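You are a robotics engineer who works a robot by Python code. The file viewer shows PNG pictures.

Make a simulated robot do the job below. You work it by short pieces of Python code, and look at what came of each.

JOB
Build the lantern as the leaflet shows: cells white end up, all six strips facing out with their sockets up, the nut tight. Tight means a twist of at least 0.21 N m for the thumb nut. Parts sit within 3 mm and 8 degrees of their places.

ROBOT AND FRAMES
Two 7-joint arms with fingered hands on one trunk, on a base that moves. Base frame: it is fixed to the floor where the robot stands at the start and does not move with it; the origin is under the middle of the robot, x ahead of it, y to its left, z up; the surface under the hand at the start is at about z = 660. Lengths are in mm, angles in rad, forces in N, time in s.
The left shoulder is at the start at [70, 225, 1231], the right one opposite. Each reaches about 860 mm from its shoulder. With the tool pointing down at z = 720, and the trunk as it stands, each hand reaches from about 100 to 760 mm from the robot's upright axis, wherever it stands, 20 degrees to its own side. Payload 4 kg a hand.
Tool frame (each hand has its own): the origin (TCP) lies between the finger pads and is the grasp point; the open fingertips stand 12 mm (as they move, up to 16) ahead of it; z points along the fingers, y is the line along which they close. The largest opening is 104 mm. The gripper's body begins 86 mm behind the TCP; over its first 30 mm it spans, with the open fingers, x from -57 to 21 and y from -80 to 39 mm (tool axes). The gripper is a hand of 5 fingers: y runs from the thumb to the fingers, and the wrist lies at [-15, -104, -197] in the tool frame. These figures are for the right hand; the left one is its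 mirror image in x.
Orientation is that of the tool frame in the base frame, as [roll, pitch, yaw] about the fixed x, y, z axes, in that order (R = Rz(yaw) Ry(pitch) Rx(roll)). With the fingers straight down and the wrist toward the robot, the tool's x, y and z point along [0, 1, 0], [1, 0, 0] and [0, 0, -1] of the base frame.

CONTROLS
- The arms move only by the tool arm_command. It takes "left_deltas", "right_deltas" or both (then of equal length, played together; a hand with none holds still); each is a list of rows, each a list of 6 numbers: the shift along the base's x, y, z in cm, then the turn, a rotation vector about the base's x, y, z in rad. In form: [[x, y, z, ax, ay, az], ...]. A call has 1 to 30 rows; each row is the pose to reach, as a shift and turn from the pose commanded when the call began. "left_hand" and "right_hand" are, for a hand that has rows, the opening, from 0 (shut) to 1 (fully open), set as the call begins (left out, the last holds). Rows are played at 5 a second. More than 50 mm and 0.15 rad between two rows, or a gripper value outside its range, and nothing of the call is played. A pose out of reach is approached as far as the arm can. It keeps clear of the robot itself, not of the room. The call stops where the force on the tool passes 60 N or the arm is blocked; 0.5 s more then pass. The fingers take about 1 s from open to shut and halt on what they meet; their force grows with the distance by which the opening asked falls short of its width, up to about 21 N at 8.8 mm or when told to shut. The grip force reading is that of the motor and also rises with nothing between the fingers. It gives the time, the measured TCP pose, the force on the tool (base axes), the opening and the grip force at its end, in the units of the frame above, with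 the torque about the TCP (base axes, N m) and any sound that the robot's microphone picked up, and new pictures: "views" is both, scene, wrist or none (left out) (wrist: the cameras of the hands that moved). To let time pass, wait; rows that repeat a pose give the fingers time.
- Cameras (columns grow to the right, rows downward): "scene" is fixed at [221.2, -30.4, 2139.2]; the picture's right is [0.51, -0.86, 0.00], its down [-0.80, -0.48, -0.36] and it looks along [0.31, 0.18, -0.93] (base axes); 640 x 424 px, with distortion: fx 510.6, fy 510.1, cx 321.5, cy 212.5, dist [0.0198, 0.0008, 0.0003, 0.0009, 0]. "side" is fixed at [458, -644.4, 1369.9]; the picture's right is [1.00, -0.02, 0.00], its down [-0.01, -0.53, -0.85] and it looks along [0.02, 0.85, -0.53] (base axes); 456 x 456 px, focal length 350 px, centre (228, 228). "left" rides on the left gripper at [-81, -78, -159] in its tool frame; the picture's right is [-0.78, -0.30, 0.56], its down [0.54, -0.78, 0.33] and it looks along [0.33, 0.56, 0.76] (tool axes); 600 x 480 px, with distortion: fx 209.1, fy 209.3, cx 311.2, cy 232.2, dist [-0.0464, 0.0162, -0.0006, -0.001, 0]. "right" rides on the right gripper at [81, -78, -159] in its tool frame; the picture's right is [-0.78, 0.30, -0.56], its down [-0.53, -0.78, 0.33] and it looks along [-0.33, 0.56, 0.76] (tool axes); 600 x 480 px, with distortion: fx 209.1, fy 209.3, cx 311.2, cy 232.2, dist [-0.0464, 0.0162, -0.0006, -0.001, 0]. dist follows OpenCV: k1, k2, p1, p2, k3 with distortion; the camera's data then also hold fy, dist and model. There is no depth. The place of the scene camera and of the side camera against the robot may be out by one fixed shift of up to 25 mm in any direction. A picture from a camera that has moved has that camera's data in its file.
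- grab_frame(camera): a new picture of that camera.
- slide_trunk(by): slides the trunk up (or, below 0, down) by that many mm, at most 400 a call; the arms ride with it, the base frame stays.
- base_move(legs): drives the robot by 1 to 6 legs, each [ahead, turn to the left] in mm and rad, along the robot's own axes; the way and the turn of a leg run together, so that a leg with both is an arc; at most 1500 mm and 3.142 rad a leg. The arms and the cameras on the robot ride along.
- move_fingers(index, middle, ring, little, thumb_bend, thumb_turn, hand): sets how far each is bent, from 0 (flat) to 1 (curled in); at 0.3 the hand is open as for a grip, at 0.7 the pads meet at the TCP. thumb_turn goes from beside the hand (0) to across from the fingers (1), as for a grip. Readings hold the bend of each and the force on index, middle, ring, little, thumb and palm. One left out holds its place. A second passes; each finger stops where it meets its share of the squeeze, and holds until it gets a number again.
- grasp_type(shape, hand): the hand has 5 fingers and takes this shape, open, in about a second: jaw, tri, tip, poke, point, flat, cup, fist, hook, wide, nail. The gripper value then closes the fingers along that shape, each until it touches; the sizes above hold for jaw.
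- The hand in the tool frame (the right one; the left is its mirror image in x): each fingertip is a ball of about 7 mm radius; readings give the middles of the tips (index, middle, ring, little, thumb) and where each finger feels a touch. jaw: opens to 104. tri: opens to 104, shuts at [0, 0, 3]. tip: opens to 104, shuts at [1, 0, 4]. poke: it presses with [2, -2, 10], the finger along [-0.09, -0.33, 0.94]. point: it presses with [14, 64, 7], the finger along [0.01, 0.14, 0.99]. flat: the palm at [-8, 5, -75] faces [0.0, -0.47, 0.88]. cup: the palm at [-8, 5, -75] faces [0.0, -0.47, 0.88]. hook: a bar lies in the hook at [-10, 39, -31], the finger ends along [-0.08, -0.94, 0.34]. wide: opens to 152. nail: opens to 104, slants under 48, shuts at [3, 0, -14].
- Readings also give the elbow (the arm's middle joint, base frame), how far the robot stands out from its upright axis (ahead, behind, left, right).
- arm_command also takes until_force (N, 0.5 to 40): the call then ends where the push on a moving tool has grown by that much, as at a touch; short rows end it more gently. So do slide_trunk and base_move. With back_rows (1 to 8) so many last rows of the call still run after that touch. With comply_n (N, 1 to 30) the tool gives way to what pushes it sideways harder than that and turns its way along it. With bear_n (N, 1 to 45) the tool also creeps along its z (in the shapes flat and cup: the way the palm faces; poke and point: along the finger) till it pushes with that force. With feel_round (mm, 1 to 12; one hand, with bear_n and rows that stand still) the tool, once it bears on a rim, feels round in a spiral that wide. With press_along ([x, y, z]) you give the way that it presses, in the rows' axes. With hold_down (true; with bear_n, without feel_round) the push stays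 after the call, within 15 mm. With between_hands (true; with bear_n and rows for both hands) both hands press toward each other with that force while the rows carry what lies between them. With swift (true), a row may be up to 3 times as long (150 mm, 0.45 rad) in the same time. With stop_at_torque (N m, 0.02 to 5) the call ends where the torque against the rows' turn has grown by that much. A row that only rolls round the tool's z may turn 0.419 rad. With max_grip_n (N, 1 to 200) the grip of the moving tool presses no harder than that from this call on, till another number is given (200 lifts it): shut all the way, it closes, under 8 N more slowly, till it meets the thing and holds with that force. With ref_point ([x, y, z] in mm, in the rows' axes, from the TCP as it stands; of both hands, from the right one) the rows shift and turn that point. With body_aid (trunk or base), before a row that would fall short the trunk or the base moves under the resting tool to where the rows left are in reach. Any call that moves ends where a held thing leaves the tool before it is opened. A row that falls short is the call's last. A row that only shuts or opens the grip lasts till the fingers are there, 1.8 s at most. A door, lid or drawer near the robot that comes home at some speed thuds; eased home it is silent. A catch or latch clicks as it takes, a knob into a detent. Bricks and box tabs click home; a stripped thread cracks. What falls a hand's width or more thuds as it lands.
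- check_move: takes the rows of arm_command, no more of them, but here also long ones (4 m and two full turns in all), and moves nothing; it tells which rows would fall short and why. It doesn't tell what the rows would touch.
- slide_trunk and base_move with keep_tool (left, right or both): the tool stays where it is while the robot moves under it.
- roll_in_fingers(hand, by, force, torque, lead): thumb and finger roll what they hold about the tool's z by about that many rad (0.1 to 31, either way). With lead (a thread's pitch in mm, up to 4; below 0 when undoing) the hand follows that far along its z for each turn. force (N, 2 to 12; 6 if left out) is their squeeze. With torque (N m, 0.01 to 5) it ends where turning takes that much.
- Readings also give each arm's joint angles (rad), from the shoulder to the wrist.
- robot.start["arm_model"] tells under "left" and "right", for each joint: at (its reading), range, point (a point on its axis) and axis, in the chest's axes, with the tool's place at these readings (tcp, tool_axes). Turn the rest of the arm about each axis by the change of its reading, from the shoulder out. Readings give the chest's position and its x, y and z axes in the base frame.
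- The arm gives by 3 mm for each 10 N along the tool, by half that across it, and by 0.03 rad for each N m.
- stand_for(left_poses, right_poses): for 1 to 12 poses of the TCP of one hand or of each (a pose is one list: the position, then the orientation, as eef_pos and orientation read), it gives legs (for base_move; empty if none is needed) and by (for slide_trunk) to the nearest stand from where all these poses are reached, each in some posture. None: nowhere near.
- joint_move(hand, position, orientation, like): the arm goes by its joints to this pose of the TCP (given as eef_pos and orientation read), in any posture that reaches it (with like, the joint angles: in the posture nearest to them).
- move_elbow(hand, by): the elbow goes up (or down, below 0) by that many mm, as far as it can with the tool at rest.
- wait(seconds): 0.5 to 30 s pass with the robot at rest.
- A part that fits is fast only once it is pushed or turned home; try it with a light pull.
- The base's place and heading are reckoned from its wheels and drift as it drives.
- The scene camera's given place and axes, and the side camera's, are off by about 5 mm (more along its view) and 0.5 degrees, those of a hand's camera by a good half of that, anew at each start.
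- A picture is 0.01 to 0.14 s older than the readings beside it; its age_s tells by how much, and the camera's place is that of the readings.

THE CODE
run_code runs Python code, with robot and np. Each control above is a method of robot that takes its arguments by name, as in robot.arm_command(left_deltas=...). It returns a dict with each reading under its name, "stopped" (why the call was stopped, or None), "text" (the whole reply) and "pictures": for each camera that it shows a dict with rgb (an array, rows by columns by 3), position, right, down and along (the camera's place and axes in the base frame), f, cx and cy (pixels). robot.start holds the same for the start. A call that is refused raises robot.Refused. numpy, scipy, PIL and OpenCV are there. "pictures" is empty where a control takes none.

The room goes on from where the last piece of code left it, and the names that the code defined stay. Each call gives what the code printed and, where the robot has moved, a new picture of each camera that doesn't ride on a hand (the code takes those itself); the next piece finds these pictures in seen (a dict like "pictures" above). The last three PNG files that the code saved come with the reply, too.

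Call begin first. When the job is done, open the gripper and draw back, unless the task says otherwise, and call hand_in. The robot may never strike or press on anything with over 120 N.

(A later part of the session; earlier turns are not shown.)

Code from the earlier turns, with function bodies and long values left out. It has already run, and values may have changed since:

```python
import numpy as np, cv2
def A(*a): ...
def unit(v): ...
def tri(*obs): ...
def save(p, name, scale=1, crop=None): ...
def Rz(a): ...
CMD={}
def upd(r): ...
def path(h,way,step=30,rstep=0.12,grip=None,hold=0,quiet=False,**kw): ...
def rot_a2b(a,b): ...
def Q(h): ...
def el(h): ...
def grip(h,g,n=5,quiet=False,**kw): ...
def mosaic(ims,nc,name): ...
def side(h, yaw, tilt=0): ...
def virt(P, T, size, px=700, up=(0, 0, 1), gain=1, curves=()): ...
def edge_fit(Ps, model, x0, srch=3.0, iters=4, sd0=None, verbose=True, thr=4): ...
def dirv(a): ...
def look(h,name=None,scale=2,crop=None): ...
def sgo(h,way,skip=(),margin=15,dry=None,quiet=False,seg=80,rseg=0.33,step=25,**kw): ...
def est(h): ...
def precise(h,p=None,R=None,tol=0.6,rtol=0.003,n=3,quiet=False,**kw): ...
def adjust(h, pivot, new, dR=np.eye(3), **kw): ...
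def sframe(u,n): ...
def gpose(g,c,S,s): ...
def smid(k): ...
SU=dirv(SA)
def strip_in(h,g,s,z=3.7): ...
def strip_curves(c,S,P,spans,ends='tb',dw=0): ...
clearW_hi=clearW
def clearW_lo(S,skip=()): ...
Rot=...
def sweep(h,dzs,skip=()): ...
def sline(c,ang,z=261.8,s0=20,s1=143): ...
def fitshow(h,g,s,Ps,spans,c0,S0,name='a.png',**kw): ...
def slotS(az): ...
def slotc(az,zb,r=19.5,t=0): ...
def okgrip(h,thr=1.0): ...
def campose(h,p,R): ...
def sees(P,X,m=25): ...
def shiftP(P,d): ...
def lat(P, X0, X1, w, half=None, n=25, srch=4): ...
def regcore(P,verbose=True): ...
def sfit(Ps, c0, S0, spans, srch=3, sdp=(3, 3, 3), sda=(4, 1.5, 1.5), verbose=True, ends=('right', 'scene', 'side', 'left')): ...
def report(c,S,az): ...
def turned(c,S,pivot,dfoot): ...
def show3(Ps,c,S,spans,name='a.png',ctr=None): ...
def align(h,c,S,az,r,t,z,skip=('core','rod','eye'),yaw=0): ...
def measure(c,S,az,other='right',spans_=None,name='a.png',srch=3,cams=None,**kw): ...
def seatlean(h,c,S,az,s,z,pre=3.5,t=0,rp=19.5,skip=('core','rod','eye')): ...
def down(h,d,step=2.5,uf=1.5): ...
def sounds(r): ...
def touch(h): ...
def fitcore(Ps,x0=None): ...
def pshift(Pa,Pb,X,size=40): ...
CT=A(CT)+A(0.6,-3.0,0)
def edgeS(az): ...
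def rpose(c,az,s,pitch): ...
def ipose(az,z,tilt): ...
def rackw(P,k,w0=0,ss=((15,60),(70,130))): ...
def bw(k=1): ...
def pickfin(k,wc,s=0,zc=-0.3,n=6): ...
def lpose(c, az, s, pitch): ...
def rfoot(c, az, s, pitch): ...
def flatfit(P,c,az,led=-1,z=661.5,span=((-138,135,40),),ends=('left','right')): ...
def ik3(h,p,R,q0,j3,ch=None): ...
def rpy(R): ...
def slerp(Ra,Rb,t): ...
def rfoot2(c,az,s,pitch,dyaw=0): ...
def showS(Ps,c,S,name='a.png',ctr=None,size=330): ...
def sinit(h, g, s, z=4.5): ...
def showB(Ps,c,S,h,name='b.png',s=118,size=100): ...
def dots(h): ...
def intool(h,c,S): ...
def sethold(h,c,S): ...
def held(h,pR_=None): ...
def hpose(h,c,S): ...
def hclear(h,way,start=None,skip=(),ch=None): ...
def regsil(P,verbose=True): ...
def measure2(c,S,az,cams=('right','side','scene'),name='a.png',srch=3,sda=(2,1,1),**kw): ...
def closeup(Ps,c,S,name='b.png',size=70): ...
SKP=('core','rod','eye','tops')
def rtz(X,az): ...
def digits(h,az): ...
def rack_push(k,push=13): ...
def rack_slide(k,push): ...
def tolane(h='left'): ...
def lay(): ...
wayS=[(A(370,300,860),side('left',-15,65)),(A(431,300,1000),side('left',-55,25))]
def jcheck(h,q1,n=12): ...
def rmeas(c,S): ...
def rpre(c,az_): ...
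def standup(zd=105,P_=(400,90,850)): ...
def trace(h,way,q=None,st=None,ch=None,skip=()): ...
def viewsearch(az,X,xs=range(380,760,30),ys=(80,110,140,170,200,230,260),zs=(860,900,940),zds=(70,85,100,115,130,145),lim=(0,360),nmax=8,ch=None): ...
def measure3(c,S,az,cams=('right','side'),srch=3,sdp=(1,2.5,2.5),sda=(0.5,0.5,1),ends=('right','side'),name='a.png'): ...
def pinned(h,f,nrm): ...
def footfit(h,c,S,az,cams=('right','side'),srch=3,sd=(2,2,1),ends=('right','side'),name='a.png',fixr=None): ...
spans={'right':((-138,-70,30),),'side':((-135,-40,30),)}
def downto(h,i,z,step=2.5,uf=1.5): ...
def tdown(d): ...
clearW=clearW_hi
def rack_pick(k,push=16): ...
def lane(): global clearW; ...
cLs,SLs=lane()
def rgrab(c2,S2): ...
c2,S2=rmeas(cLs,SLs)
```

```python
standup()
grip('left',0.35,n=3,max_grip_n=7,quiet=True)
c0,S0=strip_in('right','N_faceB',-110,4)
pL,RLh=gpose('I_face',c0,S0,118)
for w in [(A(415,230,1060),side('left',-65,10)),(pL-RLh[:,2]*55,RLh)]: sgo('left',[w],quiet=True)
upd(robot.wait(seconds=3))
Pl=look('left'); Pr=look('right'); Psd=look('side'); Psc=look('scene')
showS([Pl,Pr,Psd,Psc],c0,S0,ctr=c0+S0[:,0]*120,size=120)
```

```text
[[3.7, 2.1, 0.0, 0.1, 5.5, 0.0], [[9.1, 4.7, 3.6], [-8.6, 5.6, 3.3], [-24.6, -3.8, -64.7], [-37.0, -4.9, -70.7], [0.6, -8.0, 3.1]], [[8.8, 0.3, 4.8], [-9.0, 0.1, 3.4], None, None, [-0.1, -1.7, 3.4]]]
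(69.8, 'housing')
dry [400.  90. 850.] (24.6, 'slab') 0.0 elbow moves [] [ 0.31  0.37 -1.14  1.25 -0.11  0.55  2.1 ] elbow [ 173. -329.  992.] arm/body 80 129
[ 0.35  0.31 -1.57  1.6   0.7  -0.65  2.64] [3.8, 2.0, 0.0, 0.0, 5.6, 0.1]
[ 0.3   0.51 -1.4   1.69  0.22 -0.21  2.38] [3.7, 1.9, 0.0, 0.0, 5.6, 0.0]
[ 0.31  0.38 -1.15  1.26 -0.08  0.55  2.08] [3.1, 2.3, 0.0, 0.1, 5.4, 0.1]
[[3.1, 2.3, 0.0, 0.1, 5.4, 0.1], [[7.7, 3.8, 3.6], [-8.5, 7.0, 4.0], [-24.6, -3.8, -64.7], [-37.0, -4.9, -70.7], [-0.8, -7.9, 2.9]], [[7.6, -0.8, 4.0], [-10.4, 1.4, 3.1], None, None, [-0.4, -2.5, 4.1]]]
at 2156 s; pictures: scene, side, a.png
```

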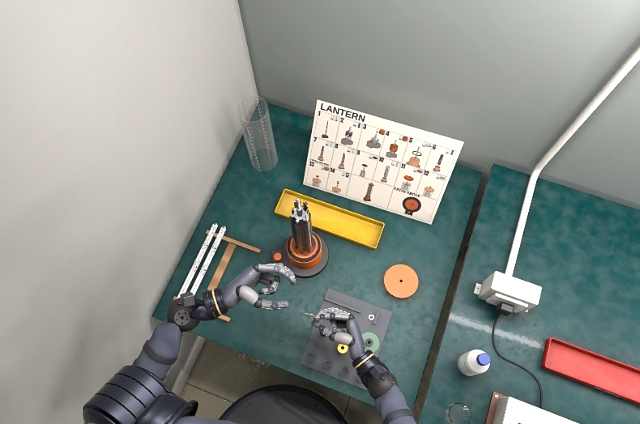

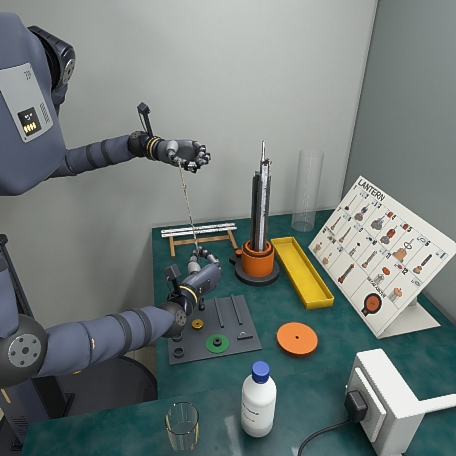

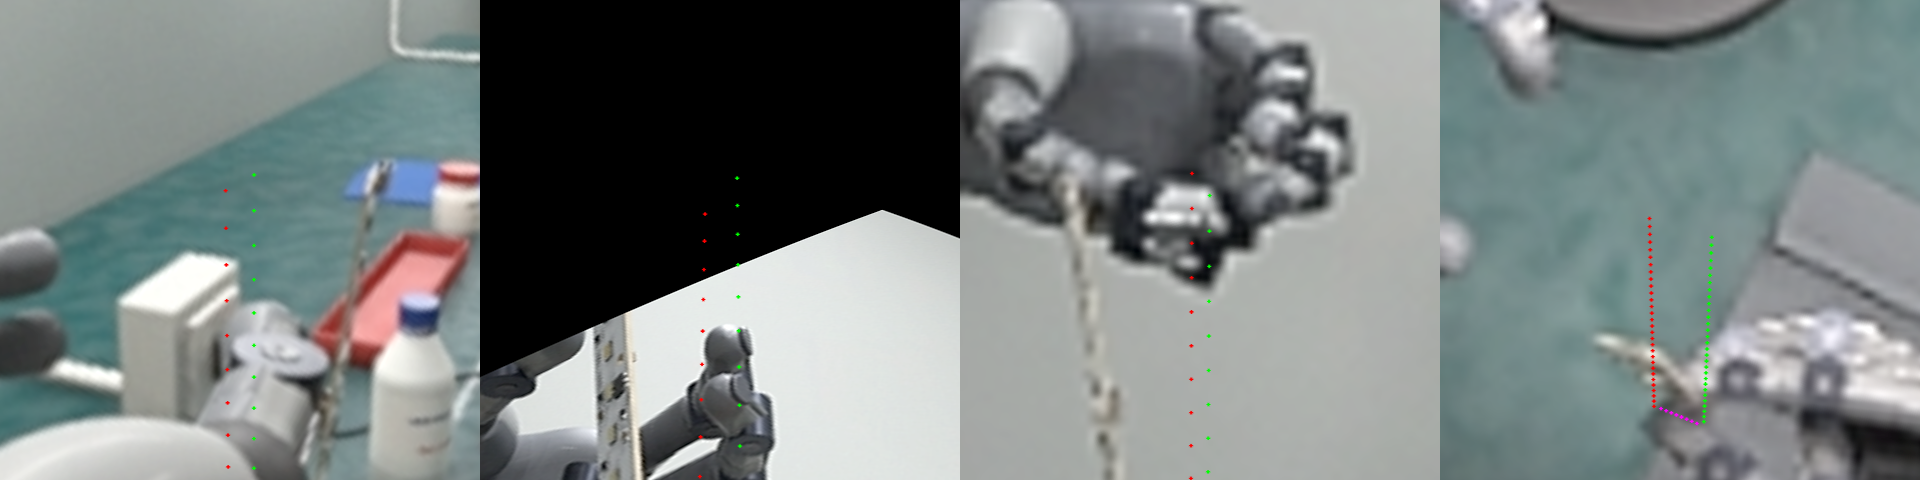

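```python
ctr=c0+S0[:,0]*120
V=[virt(p_,ctr,120,px=480) for p_ in (Pl,Psd,Psc)]
top=tri((V[0],(380,165)),(V[1],(106,178)),(V[2],(182,350))); print(top); top=top[0]
pe,Re=est('right'); piv=pe+Re[:,2]*3.8; print(np.linalg.norm(top-piv))
dR=rot_a2b(unit(top-piv),A(0,0,1)); print(np.degrees(Rot.from_matrix(dR).as_rotvec()))
adjust('right',piv,piv,dR)
upd(robot.wait(seconds=4)); print(touch('right'))
Pl=look('left'); Pr=look('right'); Psd=look('side'); Psc=look('scene')
showS([Pl,Pr,Psd,Psc],c0,S0,ctr=ctr,size=120)
```

```text
(array([ 366.199,   85.66 , 1100.07 ]), array([1.5, 1.7, 1.2]))
252.8117599356992
[-1.951  7.288  0.   ]
[[3.8, 2.4, 0.0, 0.0, 6.0, 0.1], [[7.7, 3.8, 3.6], [-8.5, 7.0, 4.0], [-24.6, -3.8, -64.7], [-37.0, -4.9, -70.7], [-0.8, -7.2, 2.8]], [[7.0, -0.8, 3.9], [-10.6, 2.0, 2.5], None, None, [-0.4, -1.8, 3.8]]]
at 2161 s; pictures: scene, side, a.png
```

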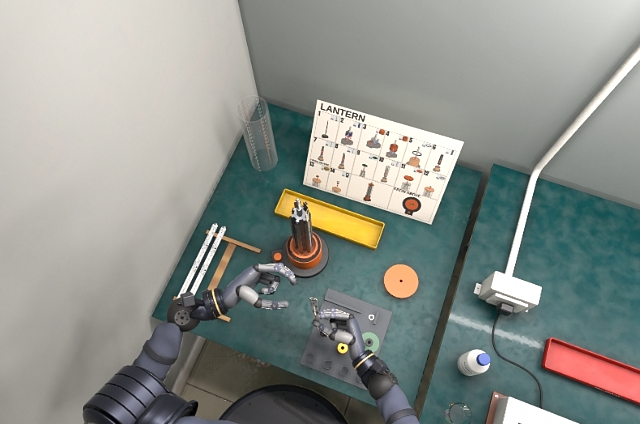

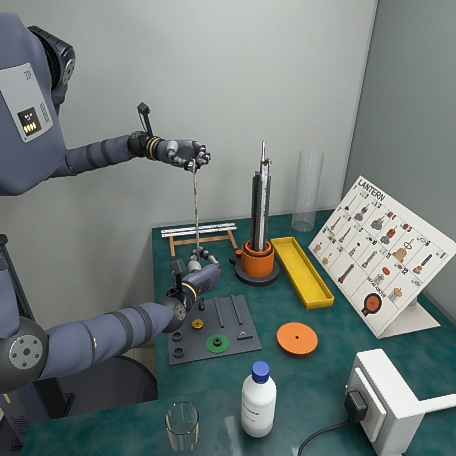

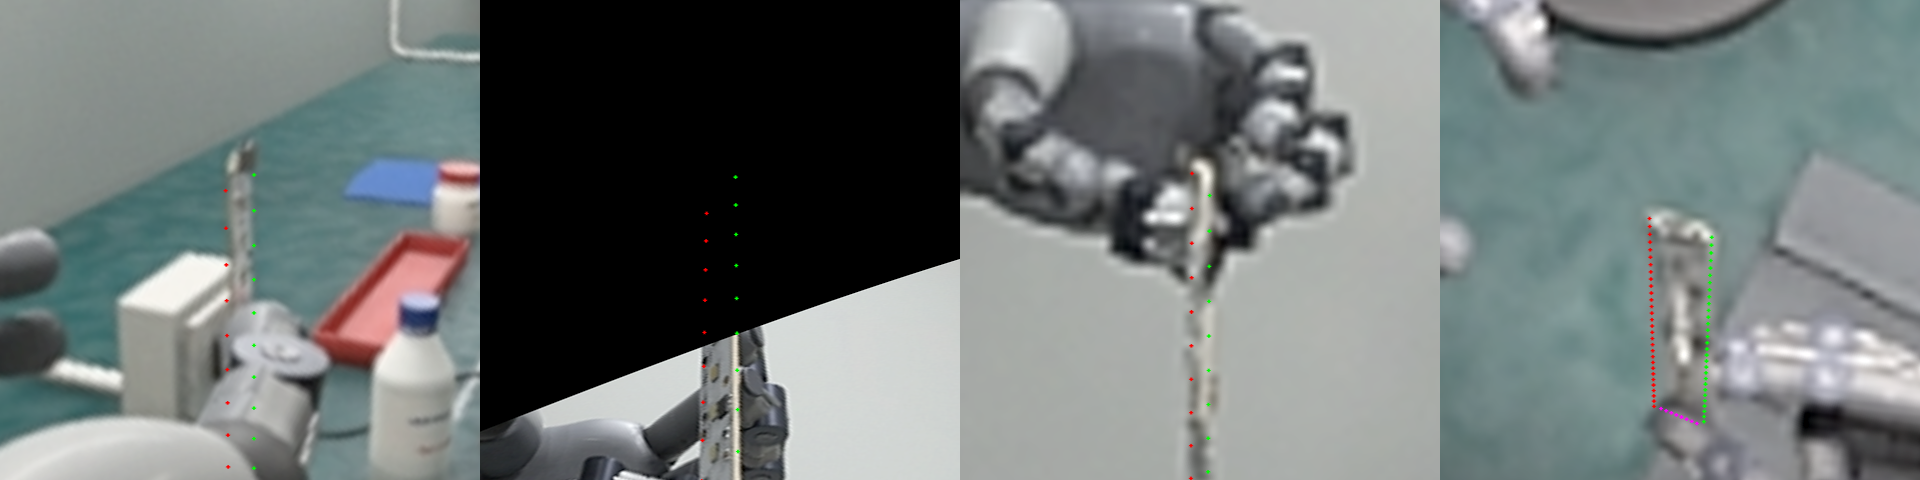

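```python
cS,SS=c0,S0
pL,RLh=gpose('I_face',cS,SS,119)
pL=pL+RLh[:,1]*0.8+RLh[:,2]*1.2
sgo('left',[(pL-RLh[:,2]*30,RLh)],quiet=True)
precise('left',pL,RLh,tol=0.6,step=8)
Pl=look('left'); Pr=look('right'); Psd=look('side'); Psc=look('scene')
intool('left',cS,SS)
showB([Pl,Pr,Psd,Psc],cS,SS,'left')
```

```text
precise left 2 [ 399.4   97.1 1078.4] err [-0.06  0.38 -0.69] [0.04 0.11 0.09]
left s 118.3 strip in tool [-0.  -0.8  2.7] u [-1.    -0.002 -0.001] n [ 0.002 -1.    -0.002]
at 2166 s; pictures: scene, side, b.png
```

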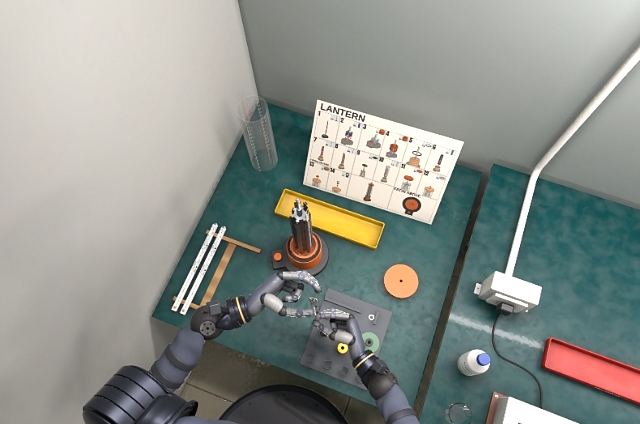

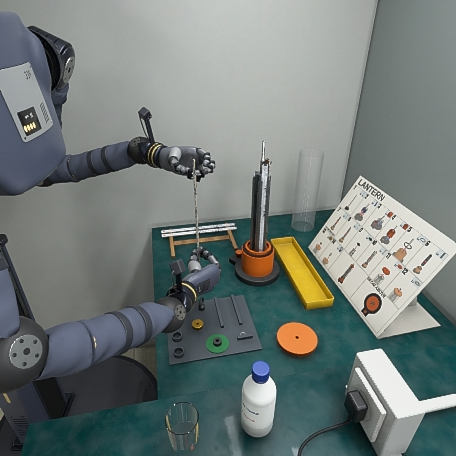

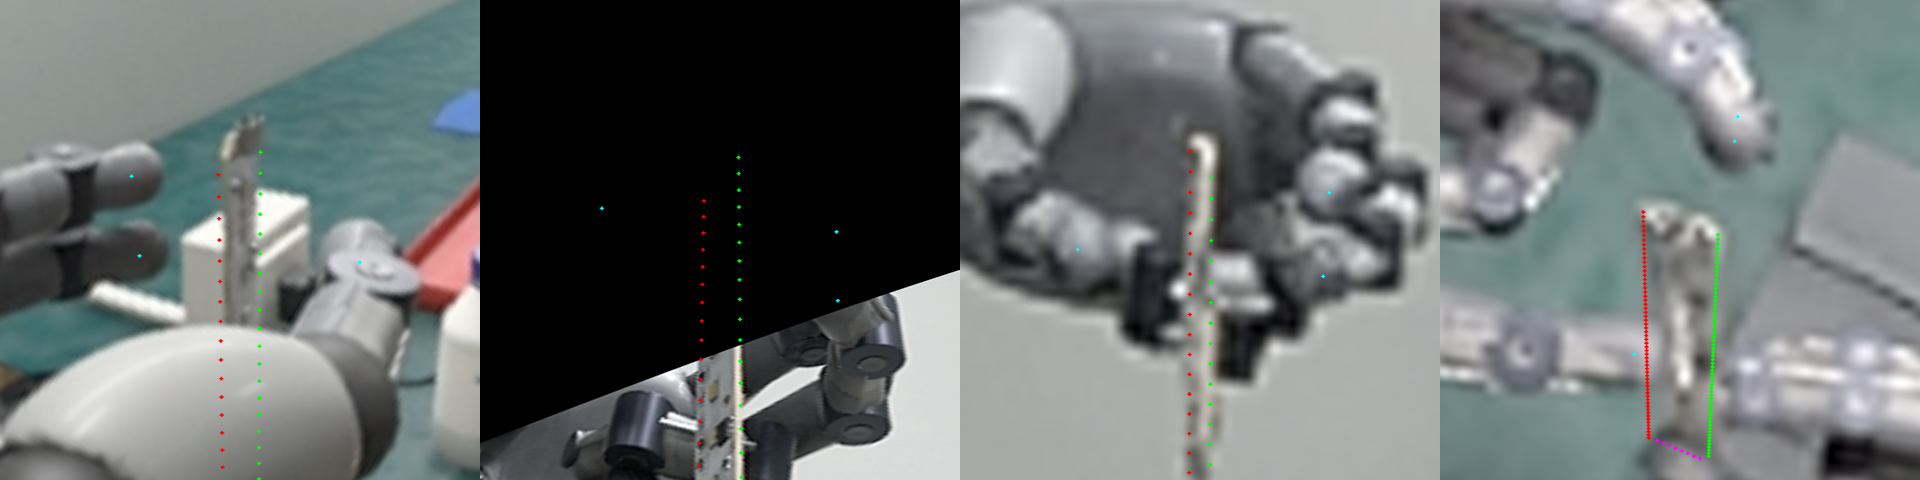

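```python
def handover():
    grip('left',0.12,n=4,max_grip_n=7,quiet=True)
    grip('left',0.0,n=8,max_grip_n=7); t=touch('left'); print(t); print(touch('right')[0])
    Ps_=[look(k_) for k_ in ('left','right','side','scene')]
    showB(Ps_,cS,SS,'left')
    assert min(t[0][0],t[0][1])>1 and t[0][4]>5 and t[1][4][1]<-5.5
    r=grip('right',0.1,n=4,quiet=True); print(touch('left')[0],sounds(r))
    assert touch('left')[0][4]>3
    r=grip('right',0.35,n=4,quiet=True)
    pe,Re=CMD['right']
    sgo('right',[(pe-Re[:,2]*60+A(0,0,10),Re)],step=15,quiet=True)
    print(touch('left'))
handover()
Pl=look('left'); Pr=look('right'); Psd=look('side'); Psc=look('scene')
c0,S0=strip_in('left','I_face',118.5,4)
showS([Pl,Pr,Psd,Psc],c0,S0)
az=224.3
pe,Re=est('left'); cS,SS=turned(c0,S0,pe+Re[:,2]*4,-Re[:,1]*10)
sethold('left',cS,SS)
pI,RI=hpose('left',slotc(az,1022,r=45),slotS(az)); pD,_=hpose('left',slotc(az,1110-118.5-141.7),slotS(az)); print(pI,pD)
wI=[hpose('left',A(500,130,1165),slotS(200)),(pI,RI)]
res2=sgo('left',wI,dry=(Q('left'),CMD['left'],None))
print(hclear('left',wI,skip=('tops',)))
res3=sgo('left',[(pD,RI)],dry=res2[:3],skip=SKP)
X=np.array([A(CT)+A(0,0,-45),A(CT)+dirv(az)*35+A(0,0,0),A(CT)+dirv(az)*30+A(0,0,70),A(CT)+dirv(az+180)*30])
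viewsearch(az,X,lim=(200,240),nmax=5)
```

```text
L t=2170 p [399.2, 97.5, 1078.4] F [0.6, 0.1, 0.0] T [-0.07, -0.05, -0.01] gap 0.1 grip 7.0 ff [2.9, 3.0, 0.1, 0.0, 5.9, 0.1]  
[[2.9, 3.0, 0.1, 0.0, 5.9, 0.1], [[-7.8, 5.0, 4.4], [8.8, 4.5, 3.7], [25.1, -5.2, -65.2], [37.6, -6.6, -69.9], [0.3, -7.8, 3.2]], [[-9.3, 0.6, 4.2], [9.0, -0.2, 3.7], None, None, [0.0, -2.8, 3.3]]]
[3.7, 2.2, 0.1, 0.0, 6.0, 0.1]
[2.9, 2.9, 0.0, 0.0, 5.8, 0.0] []
[[3.4, 3.2, 0.0, 0.0, 6.6, 0.1], [[-8.3, 5.3, 3.2], [8.8, 4.5, 3.7], [24.6, -4.0, -66.2], [36.0, -4.5, -71.6], [0.7, -7.4, 2.8]], [[-8.0, 0.0, 4.5], [9.6, 0.6, 4.1], None, None, [0.4, -2.3, 3.2]]]
[ 536.8    212.834 1282.2  ] [ 555.05   230.644 1110.   ]
dry [ 537.  213. 1282.] (111.7, 'rod') 0 elbow moves [] [ 0.31  0.16  0.17  2.43  0.39 -1.15  1.49] elbow [187. 280. 985.] arm/body 150 96
(19.0, 'core')
dry [ 555.  231. 1110.] (126.6, 'column') 0 elbow moves [] [-0.1   0.2   0.13  2.13  0.59 -0.48  1.23] elbow [ 59. 292. 966.] arm/body 127 98
    [249 228  15 410 230 940 115   0] [ 0.42  0.08 -1.06  1.25 -0.82  0.44  2.76] [147.  72.]
    [254 225  15 440 230 940 100   0] [ 0.3   0.03 -0.96  1.31 -0.82  0.22  2.65] [136.  41.]
    [255 238  15 440 200 940 115   0] [ 0.46  0.12 -1.02  1.21 -0.78  0.52  2.77] [145.  89.]
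    [255 238 -25 440 200 900 115   0] [ 0.43  0.04 -0.96  1.03 -0.75  0.64  2.63] [142.  66.]
    [257 234  15 470 200 940 100   0] [ 0.35  0.08 -0.92  1.28 -0.8   0.28  2.68] [143.  62.]
at 2176 s; pictures: scene, side, b.png, a.png
```

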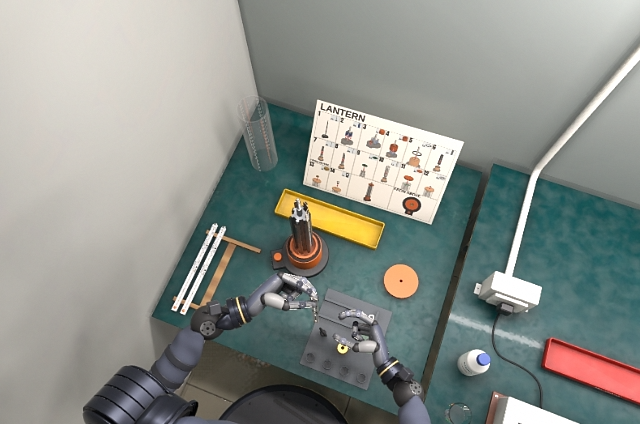

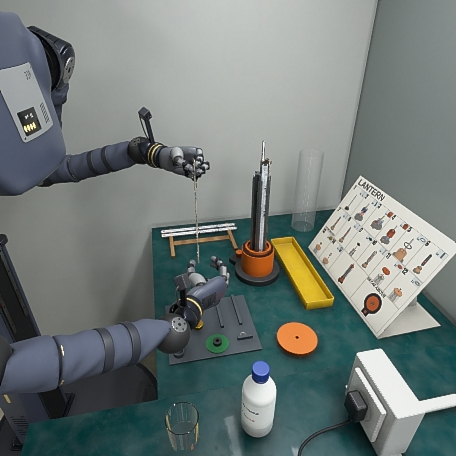

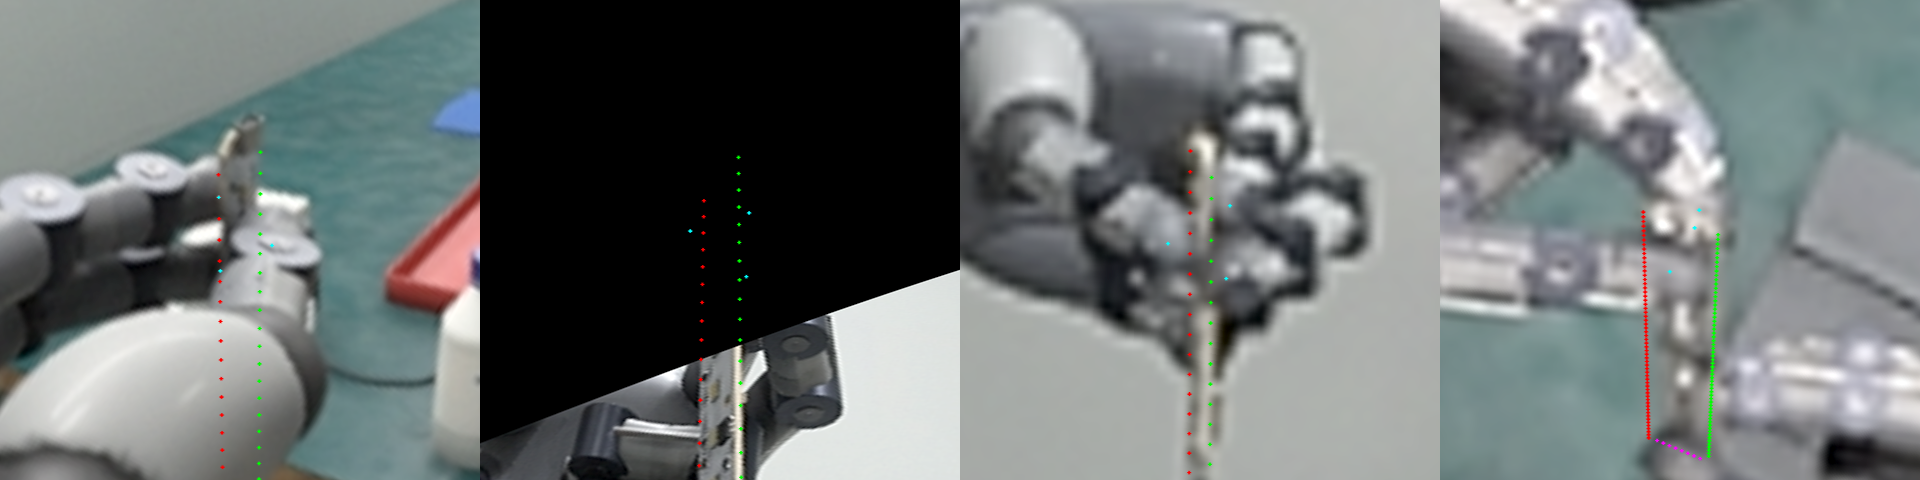

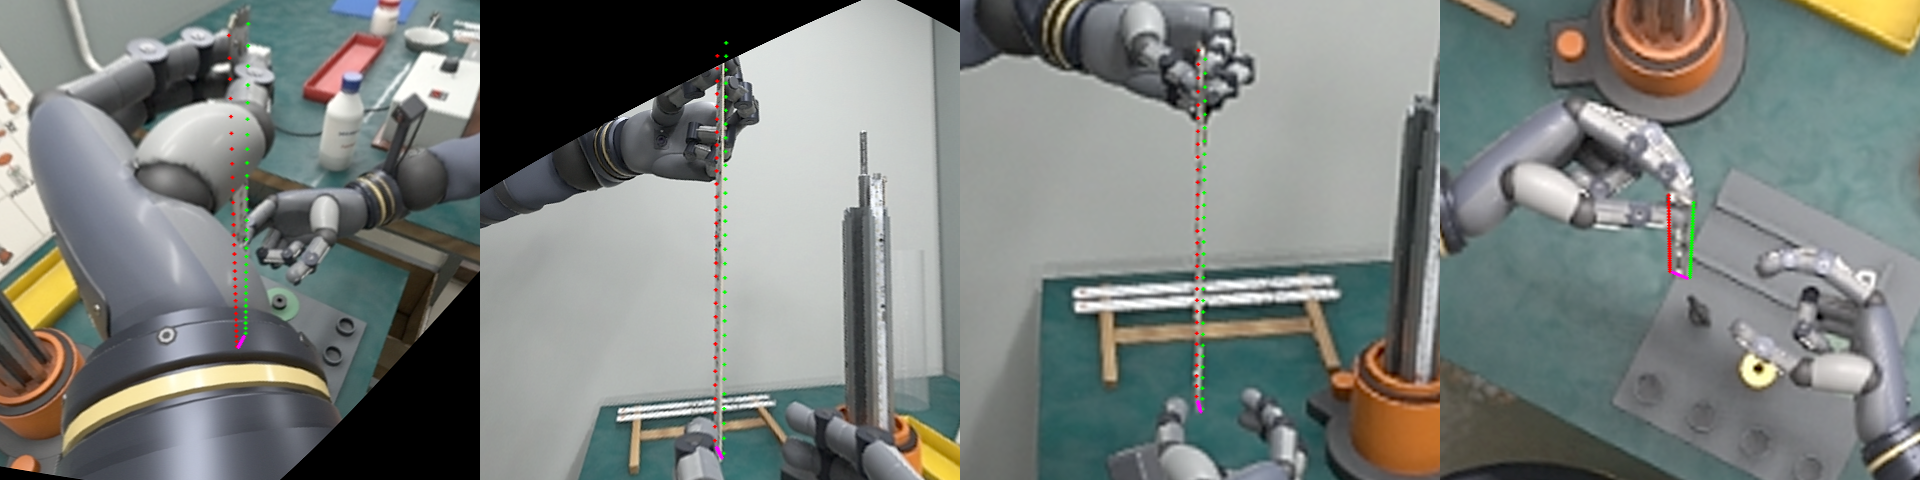

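```python
sethold('left',c0,S0)
pI,RI=hpose('left',slotc(az,1022,r=44),slotS(az))
sgo('right',[(A(430,-20,900),side('right',100,0))],quiet=True)
wI=[hpose('left',A(510,125,1165),slotS(200)),(pI,RI)]
for w in wI:
    sgo('left',[w],step=15,quiet=True); print(touch('left')[0],Q('left').round(2)); assert touch('left')[0][4]>3
wR=[(A(560,50,930),side('right',90,0)),(A(655,160,935),side('right',85,0))]
for w in wR: sgo('right',[w],quiet=True)
c0,S0=held('left'); report(c0,S0,az)
Ps=[regsil(look(k)) for k in ('right','side','scene')]
show3(Ps,c0,S0,{k:((-138,100,60),) for k in ('right','side','scene')},'b.png')
```

```text
[3.3, 3.6, 0.0, 0.0, 6.9, 0.0] [ 0.34  0.29  0.09  2.36  0.84 -1.12  1.44]
[3.1, 3.6, 0.0, 0.0, 6.8, 0.1] [ 0.3   0.22  0.14  2.43  0.38 -1.15  1.58]
foot r 43.2 t -1.7 z 15.7 | lean out 0.42 side 0.11 deg, yaw -0.0
right core silhouette off -1.39 hw 25.8 (25.8) g 154
side core silhouette off -0.81 hw 24.7 (24.9) g 110
at 2189 s; pictures: scene, side, b.png
```

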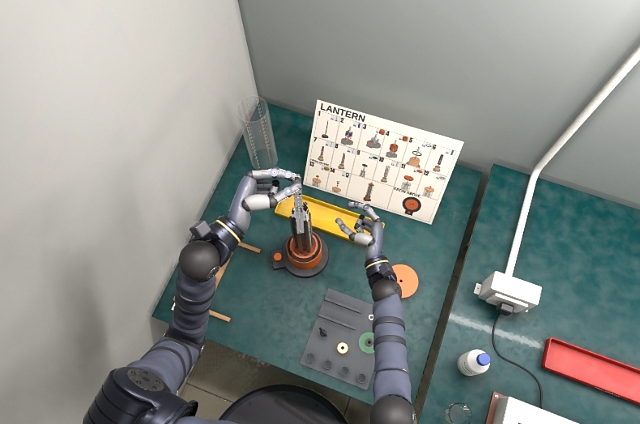

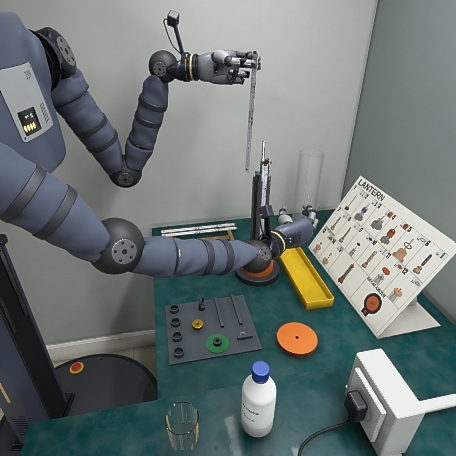

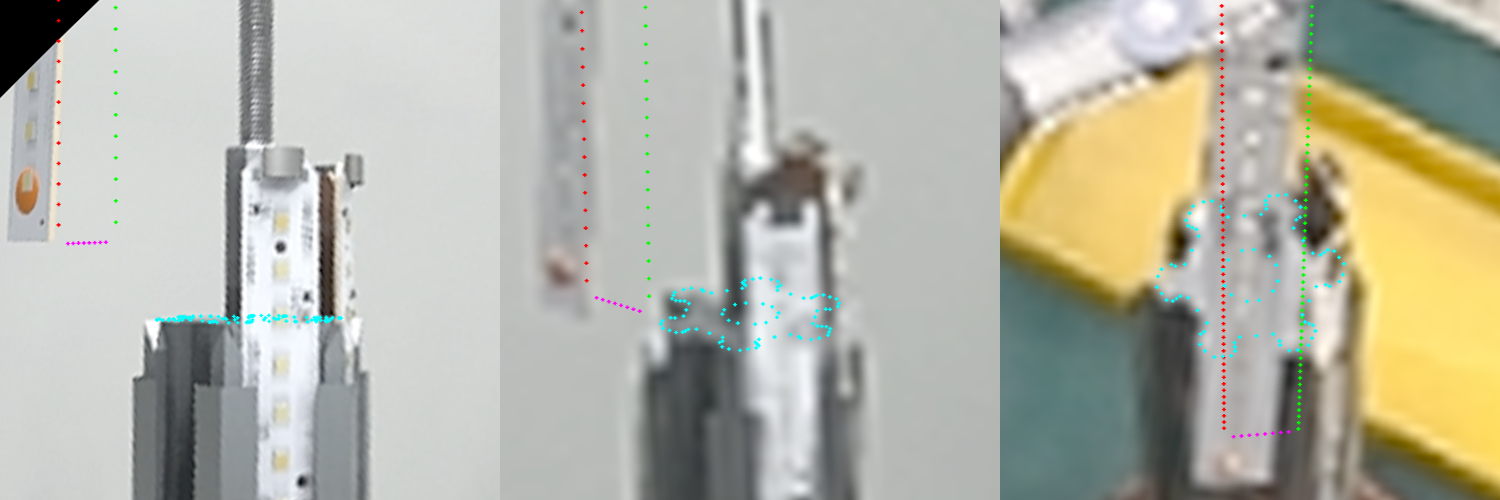

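```python
def footfit(h,c,S,az,cams=('right','side','scene'),srch=3,sd=(2,2,1),ends=('right','side','scene'),name='a.png',fixr=None,yaw=True,zp=4):
    Ps=[dict(regsil(look(k),False),nomask=1,k=i) for i,k in enumerate(cams)]
    pe,Re=est(h); piv=pe+Re[:,2]*zp; f0=c-S[:,0]*141.7; B=np.c_[dirv(az),dirv(az+90),A(0,0,1)]
    def unpack(x):
        f=f0+B@(x[:3]*(A(0,1,1) if fixr else 1)); S_=sframe(piv-f,Rz(x[3] if yaw else 0)@S[:,2]); return f+S_[:,0]*141.7,S_
    def mod(x,P,ref=None):
        c_,S_=unpack(x); return strip_curves(c_,S_,P,spans[P['h']],'b' if P['h'] in ends else '',(0.2 if P['h'] in('left','right') else x[4+P['k']]))
    x=edge_fit(Ps,mod,np.zeros(4+len(Ps)),sd0=tuple(sd)+(3,)+tuple(0.3 if p['h'] in('left','right') else 1.0 for p in Ps),srch=srch,verbose=True,iters=5)
    c,S=unpack(x); report(c,S,az); show3(Ps,c,S,spans,name); return c,S,Ps
def trifoot(Ps,uvs,h,nrm):
    V=[virt(P,A(CT)+A(0,0,15),110,px=500) for P in Ps]
    f=tri(*[(v,uv) for v,uv in zip(V,uvs) if uv]); print(f); return pinned(h,f[0],nrm)
c1,S1=trifoot(Ps,[(30,241),(64,311),(231,483)],'left',S0[:,2]); report(c1,S1,az)
spans={'right':((-138,-80,30),),'side':((-135,-40,30),),'scene':((-138,-60,20),)}
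cS,SS,Ps=footfit('left',c1,S1,az); intool('left',cS,SS)
```

```text
(array([ 528.148,  210.595, 1020.169]), array([1.3, 0.1, 1.2]))
foot r 52.8 t -8.4 z 15.5 | lean out -1.68 side 1.71 deg, yaw 0.1
fit [ 0.63 -0.34  0.53 -1.25 -0.   -1.29  0.31] n 139 med px 0.02
foot r 53.4 t -8.8 z 16.0 | lean out -1.82 side 1.68 deg, yaw -1.2
left s 118.3 strip in tool [ 0.1 -0.   4. ] u [-0.999  0.039  0.027] n [-0.04  -0.999 -0.021]
at 2189 s; pictures: a.png
```

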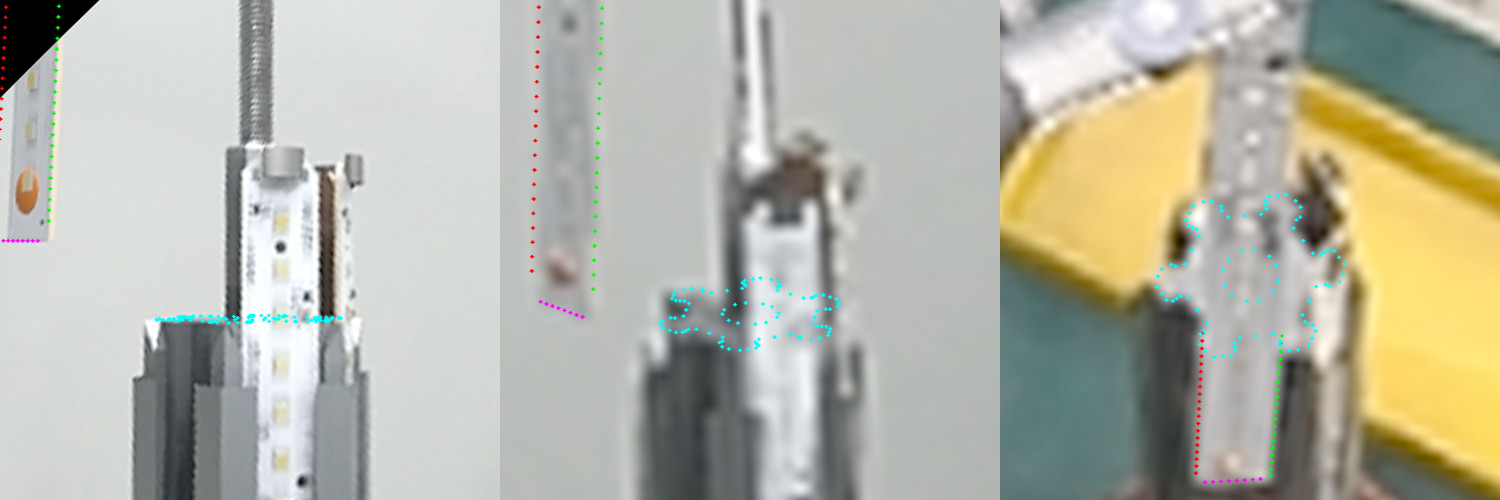

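```python
f=cS-SS[:,0]*141.7+dirv(az+90)*0.4; cS,SS=pinned('left',f,Rz(-3.3)@SS[:,2])
c0,S0=align('left',cS,SS,az,33,0,8,skip=SKP)
cS,SS,Ps=footfit('left',c0,S0,az,name='a.png'); intool('left',cS,SS)
```

```text
fit [-1.1  -2.05  0.87 -7.5   0.   -0.04  4.71] n 177 med px 0.23
foot r 31.9 t -2.0 z 8.9 | lean out -0.02 side 0.25 deg, yaw -7.5
left s 117.6 strip in tool [ 0.1 -0.   4. ] u [-0.999  0.034  0.033] n [-0.04  -0.978 -0.203]
at 2190 s; pictures: scene, side, a.png
```

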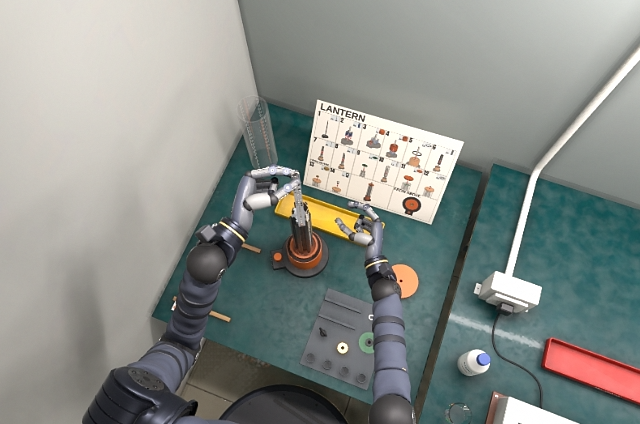

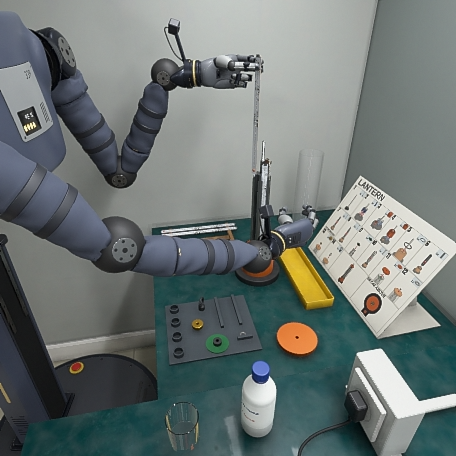

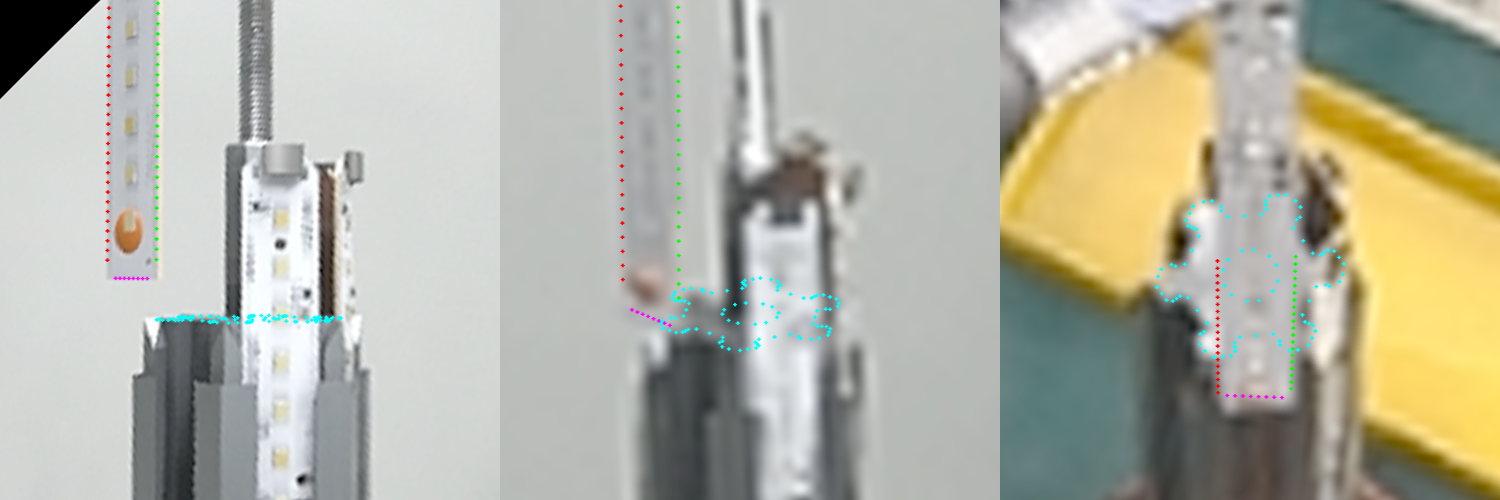

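```python
f=A(CT)+dirv(az)*33.5+dirv(az+90)*-1.4+A(0,0,8.5); cS,SS=pinned('left',f,dirv(az-2))
c0,S0=align('left',cS,SS,az,29,0,-4,skip=SKP)
cS,SS,Ps=footfit('left',c0,S0,az,name='a.png',yaw=False)
closeup(Ps,c0,S0)
```

```text
fit [ 0.52  2.14  0.11 -0.   -0.    0.45  1.02] n 145 med px 0.24
foot r 29.5 t 2.1 z -3.9 | lean out -0.12 side -0.21 deg, yaw -0.0
at 2191 s; pictures: scene, side, a.png, b.png
```

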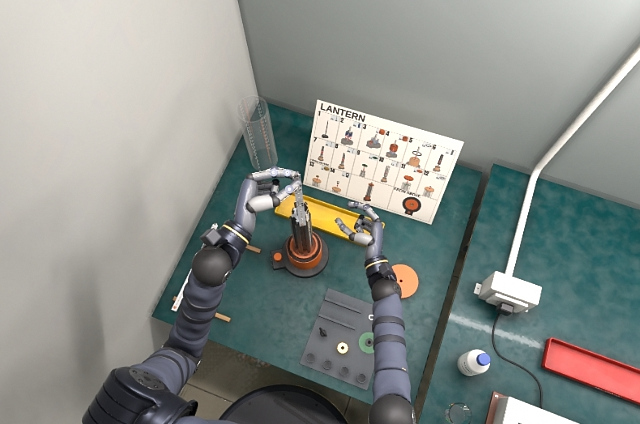

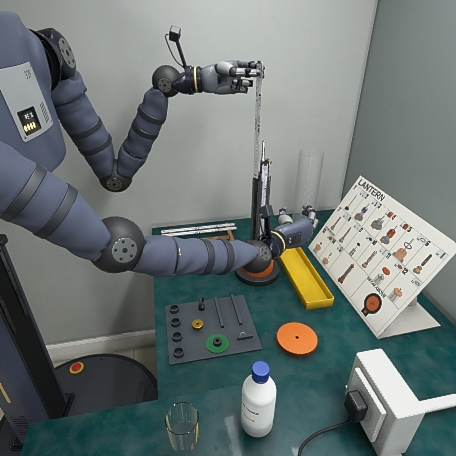

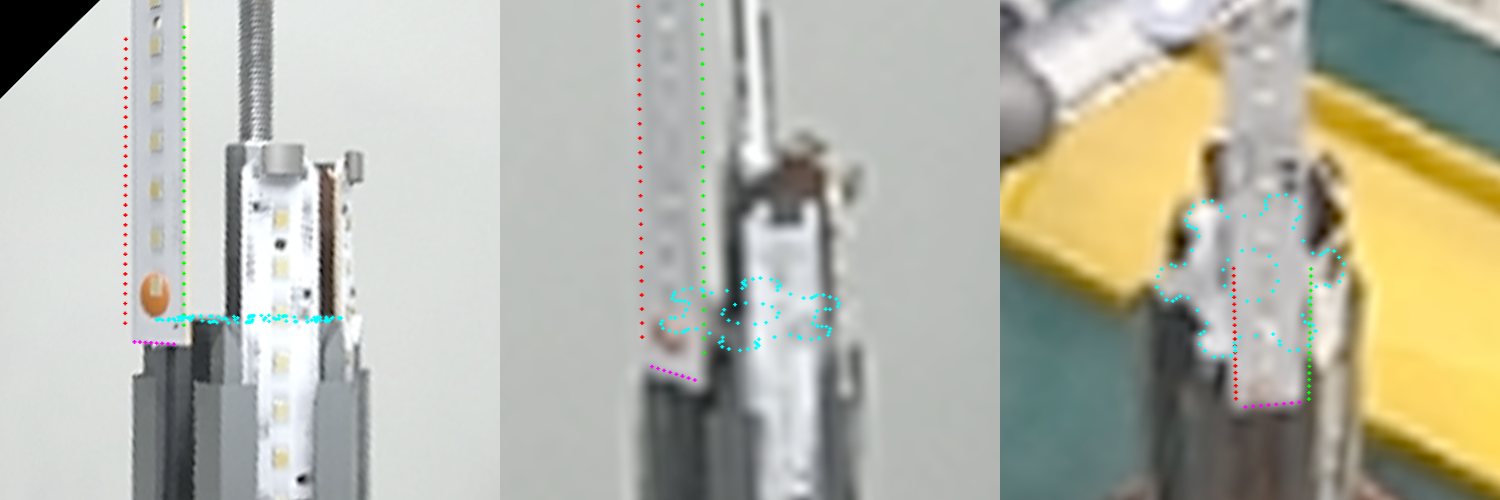

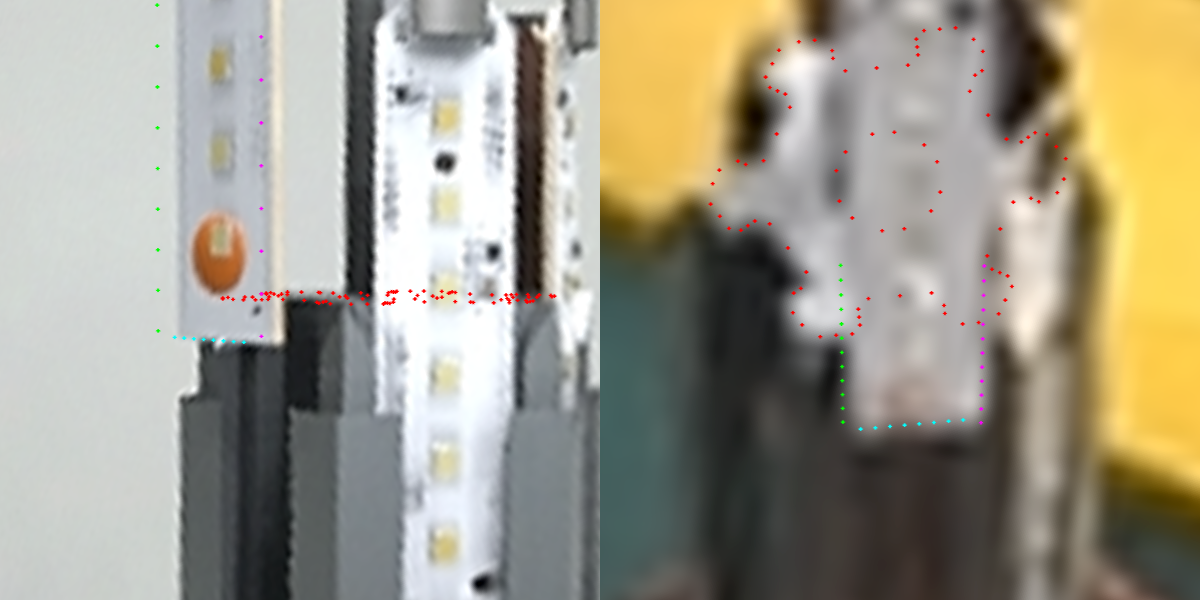

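```python
f=A(CT)+dirv(az)*28+dirv(az+90)*1.0+A(0,0,-4); cS,SS=pinned('left',f,dirv(az))
c1,S1=seatlean('left',cS,SS,az,118,-4,pre=4,skip=SKP)
Ps=[regsil(look(k),False) for k in ('right','side','scene')]; closeup(Ps,c1,S1,'a.png')
dz,r=down('left',22,step=1.5)
Ps=[regsil(look(k),False) for k in ('right','side','scene')]; closeup(Ps,c1+A(0,0,dz),S1,'b.png')
```

```text
down -21.7 F [-0.02 -0.03  0.12] [3.3, 3.6, 0.0, 0.0, 6.8, 0.0] None
at 2197 s; pictures: scene, side, a.png, b.png
```

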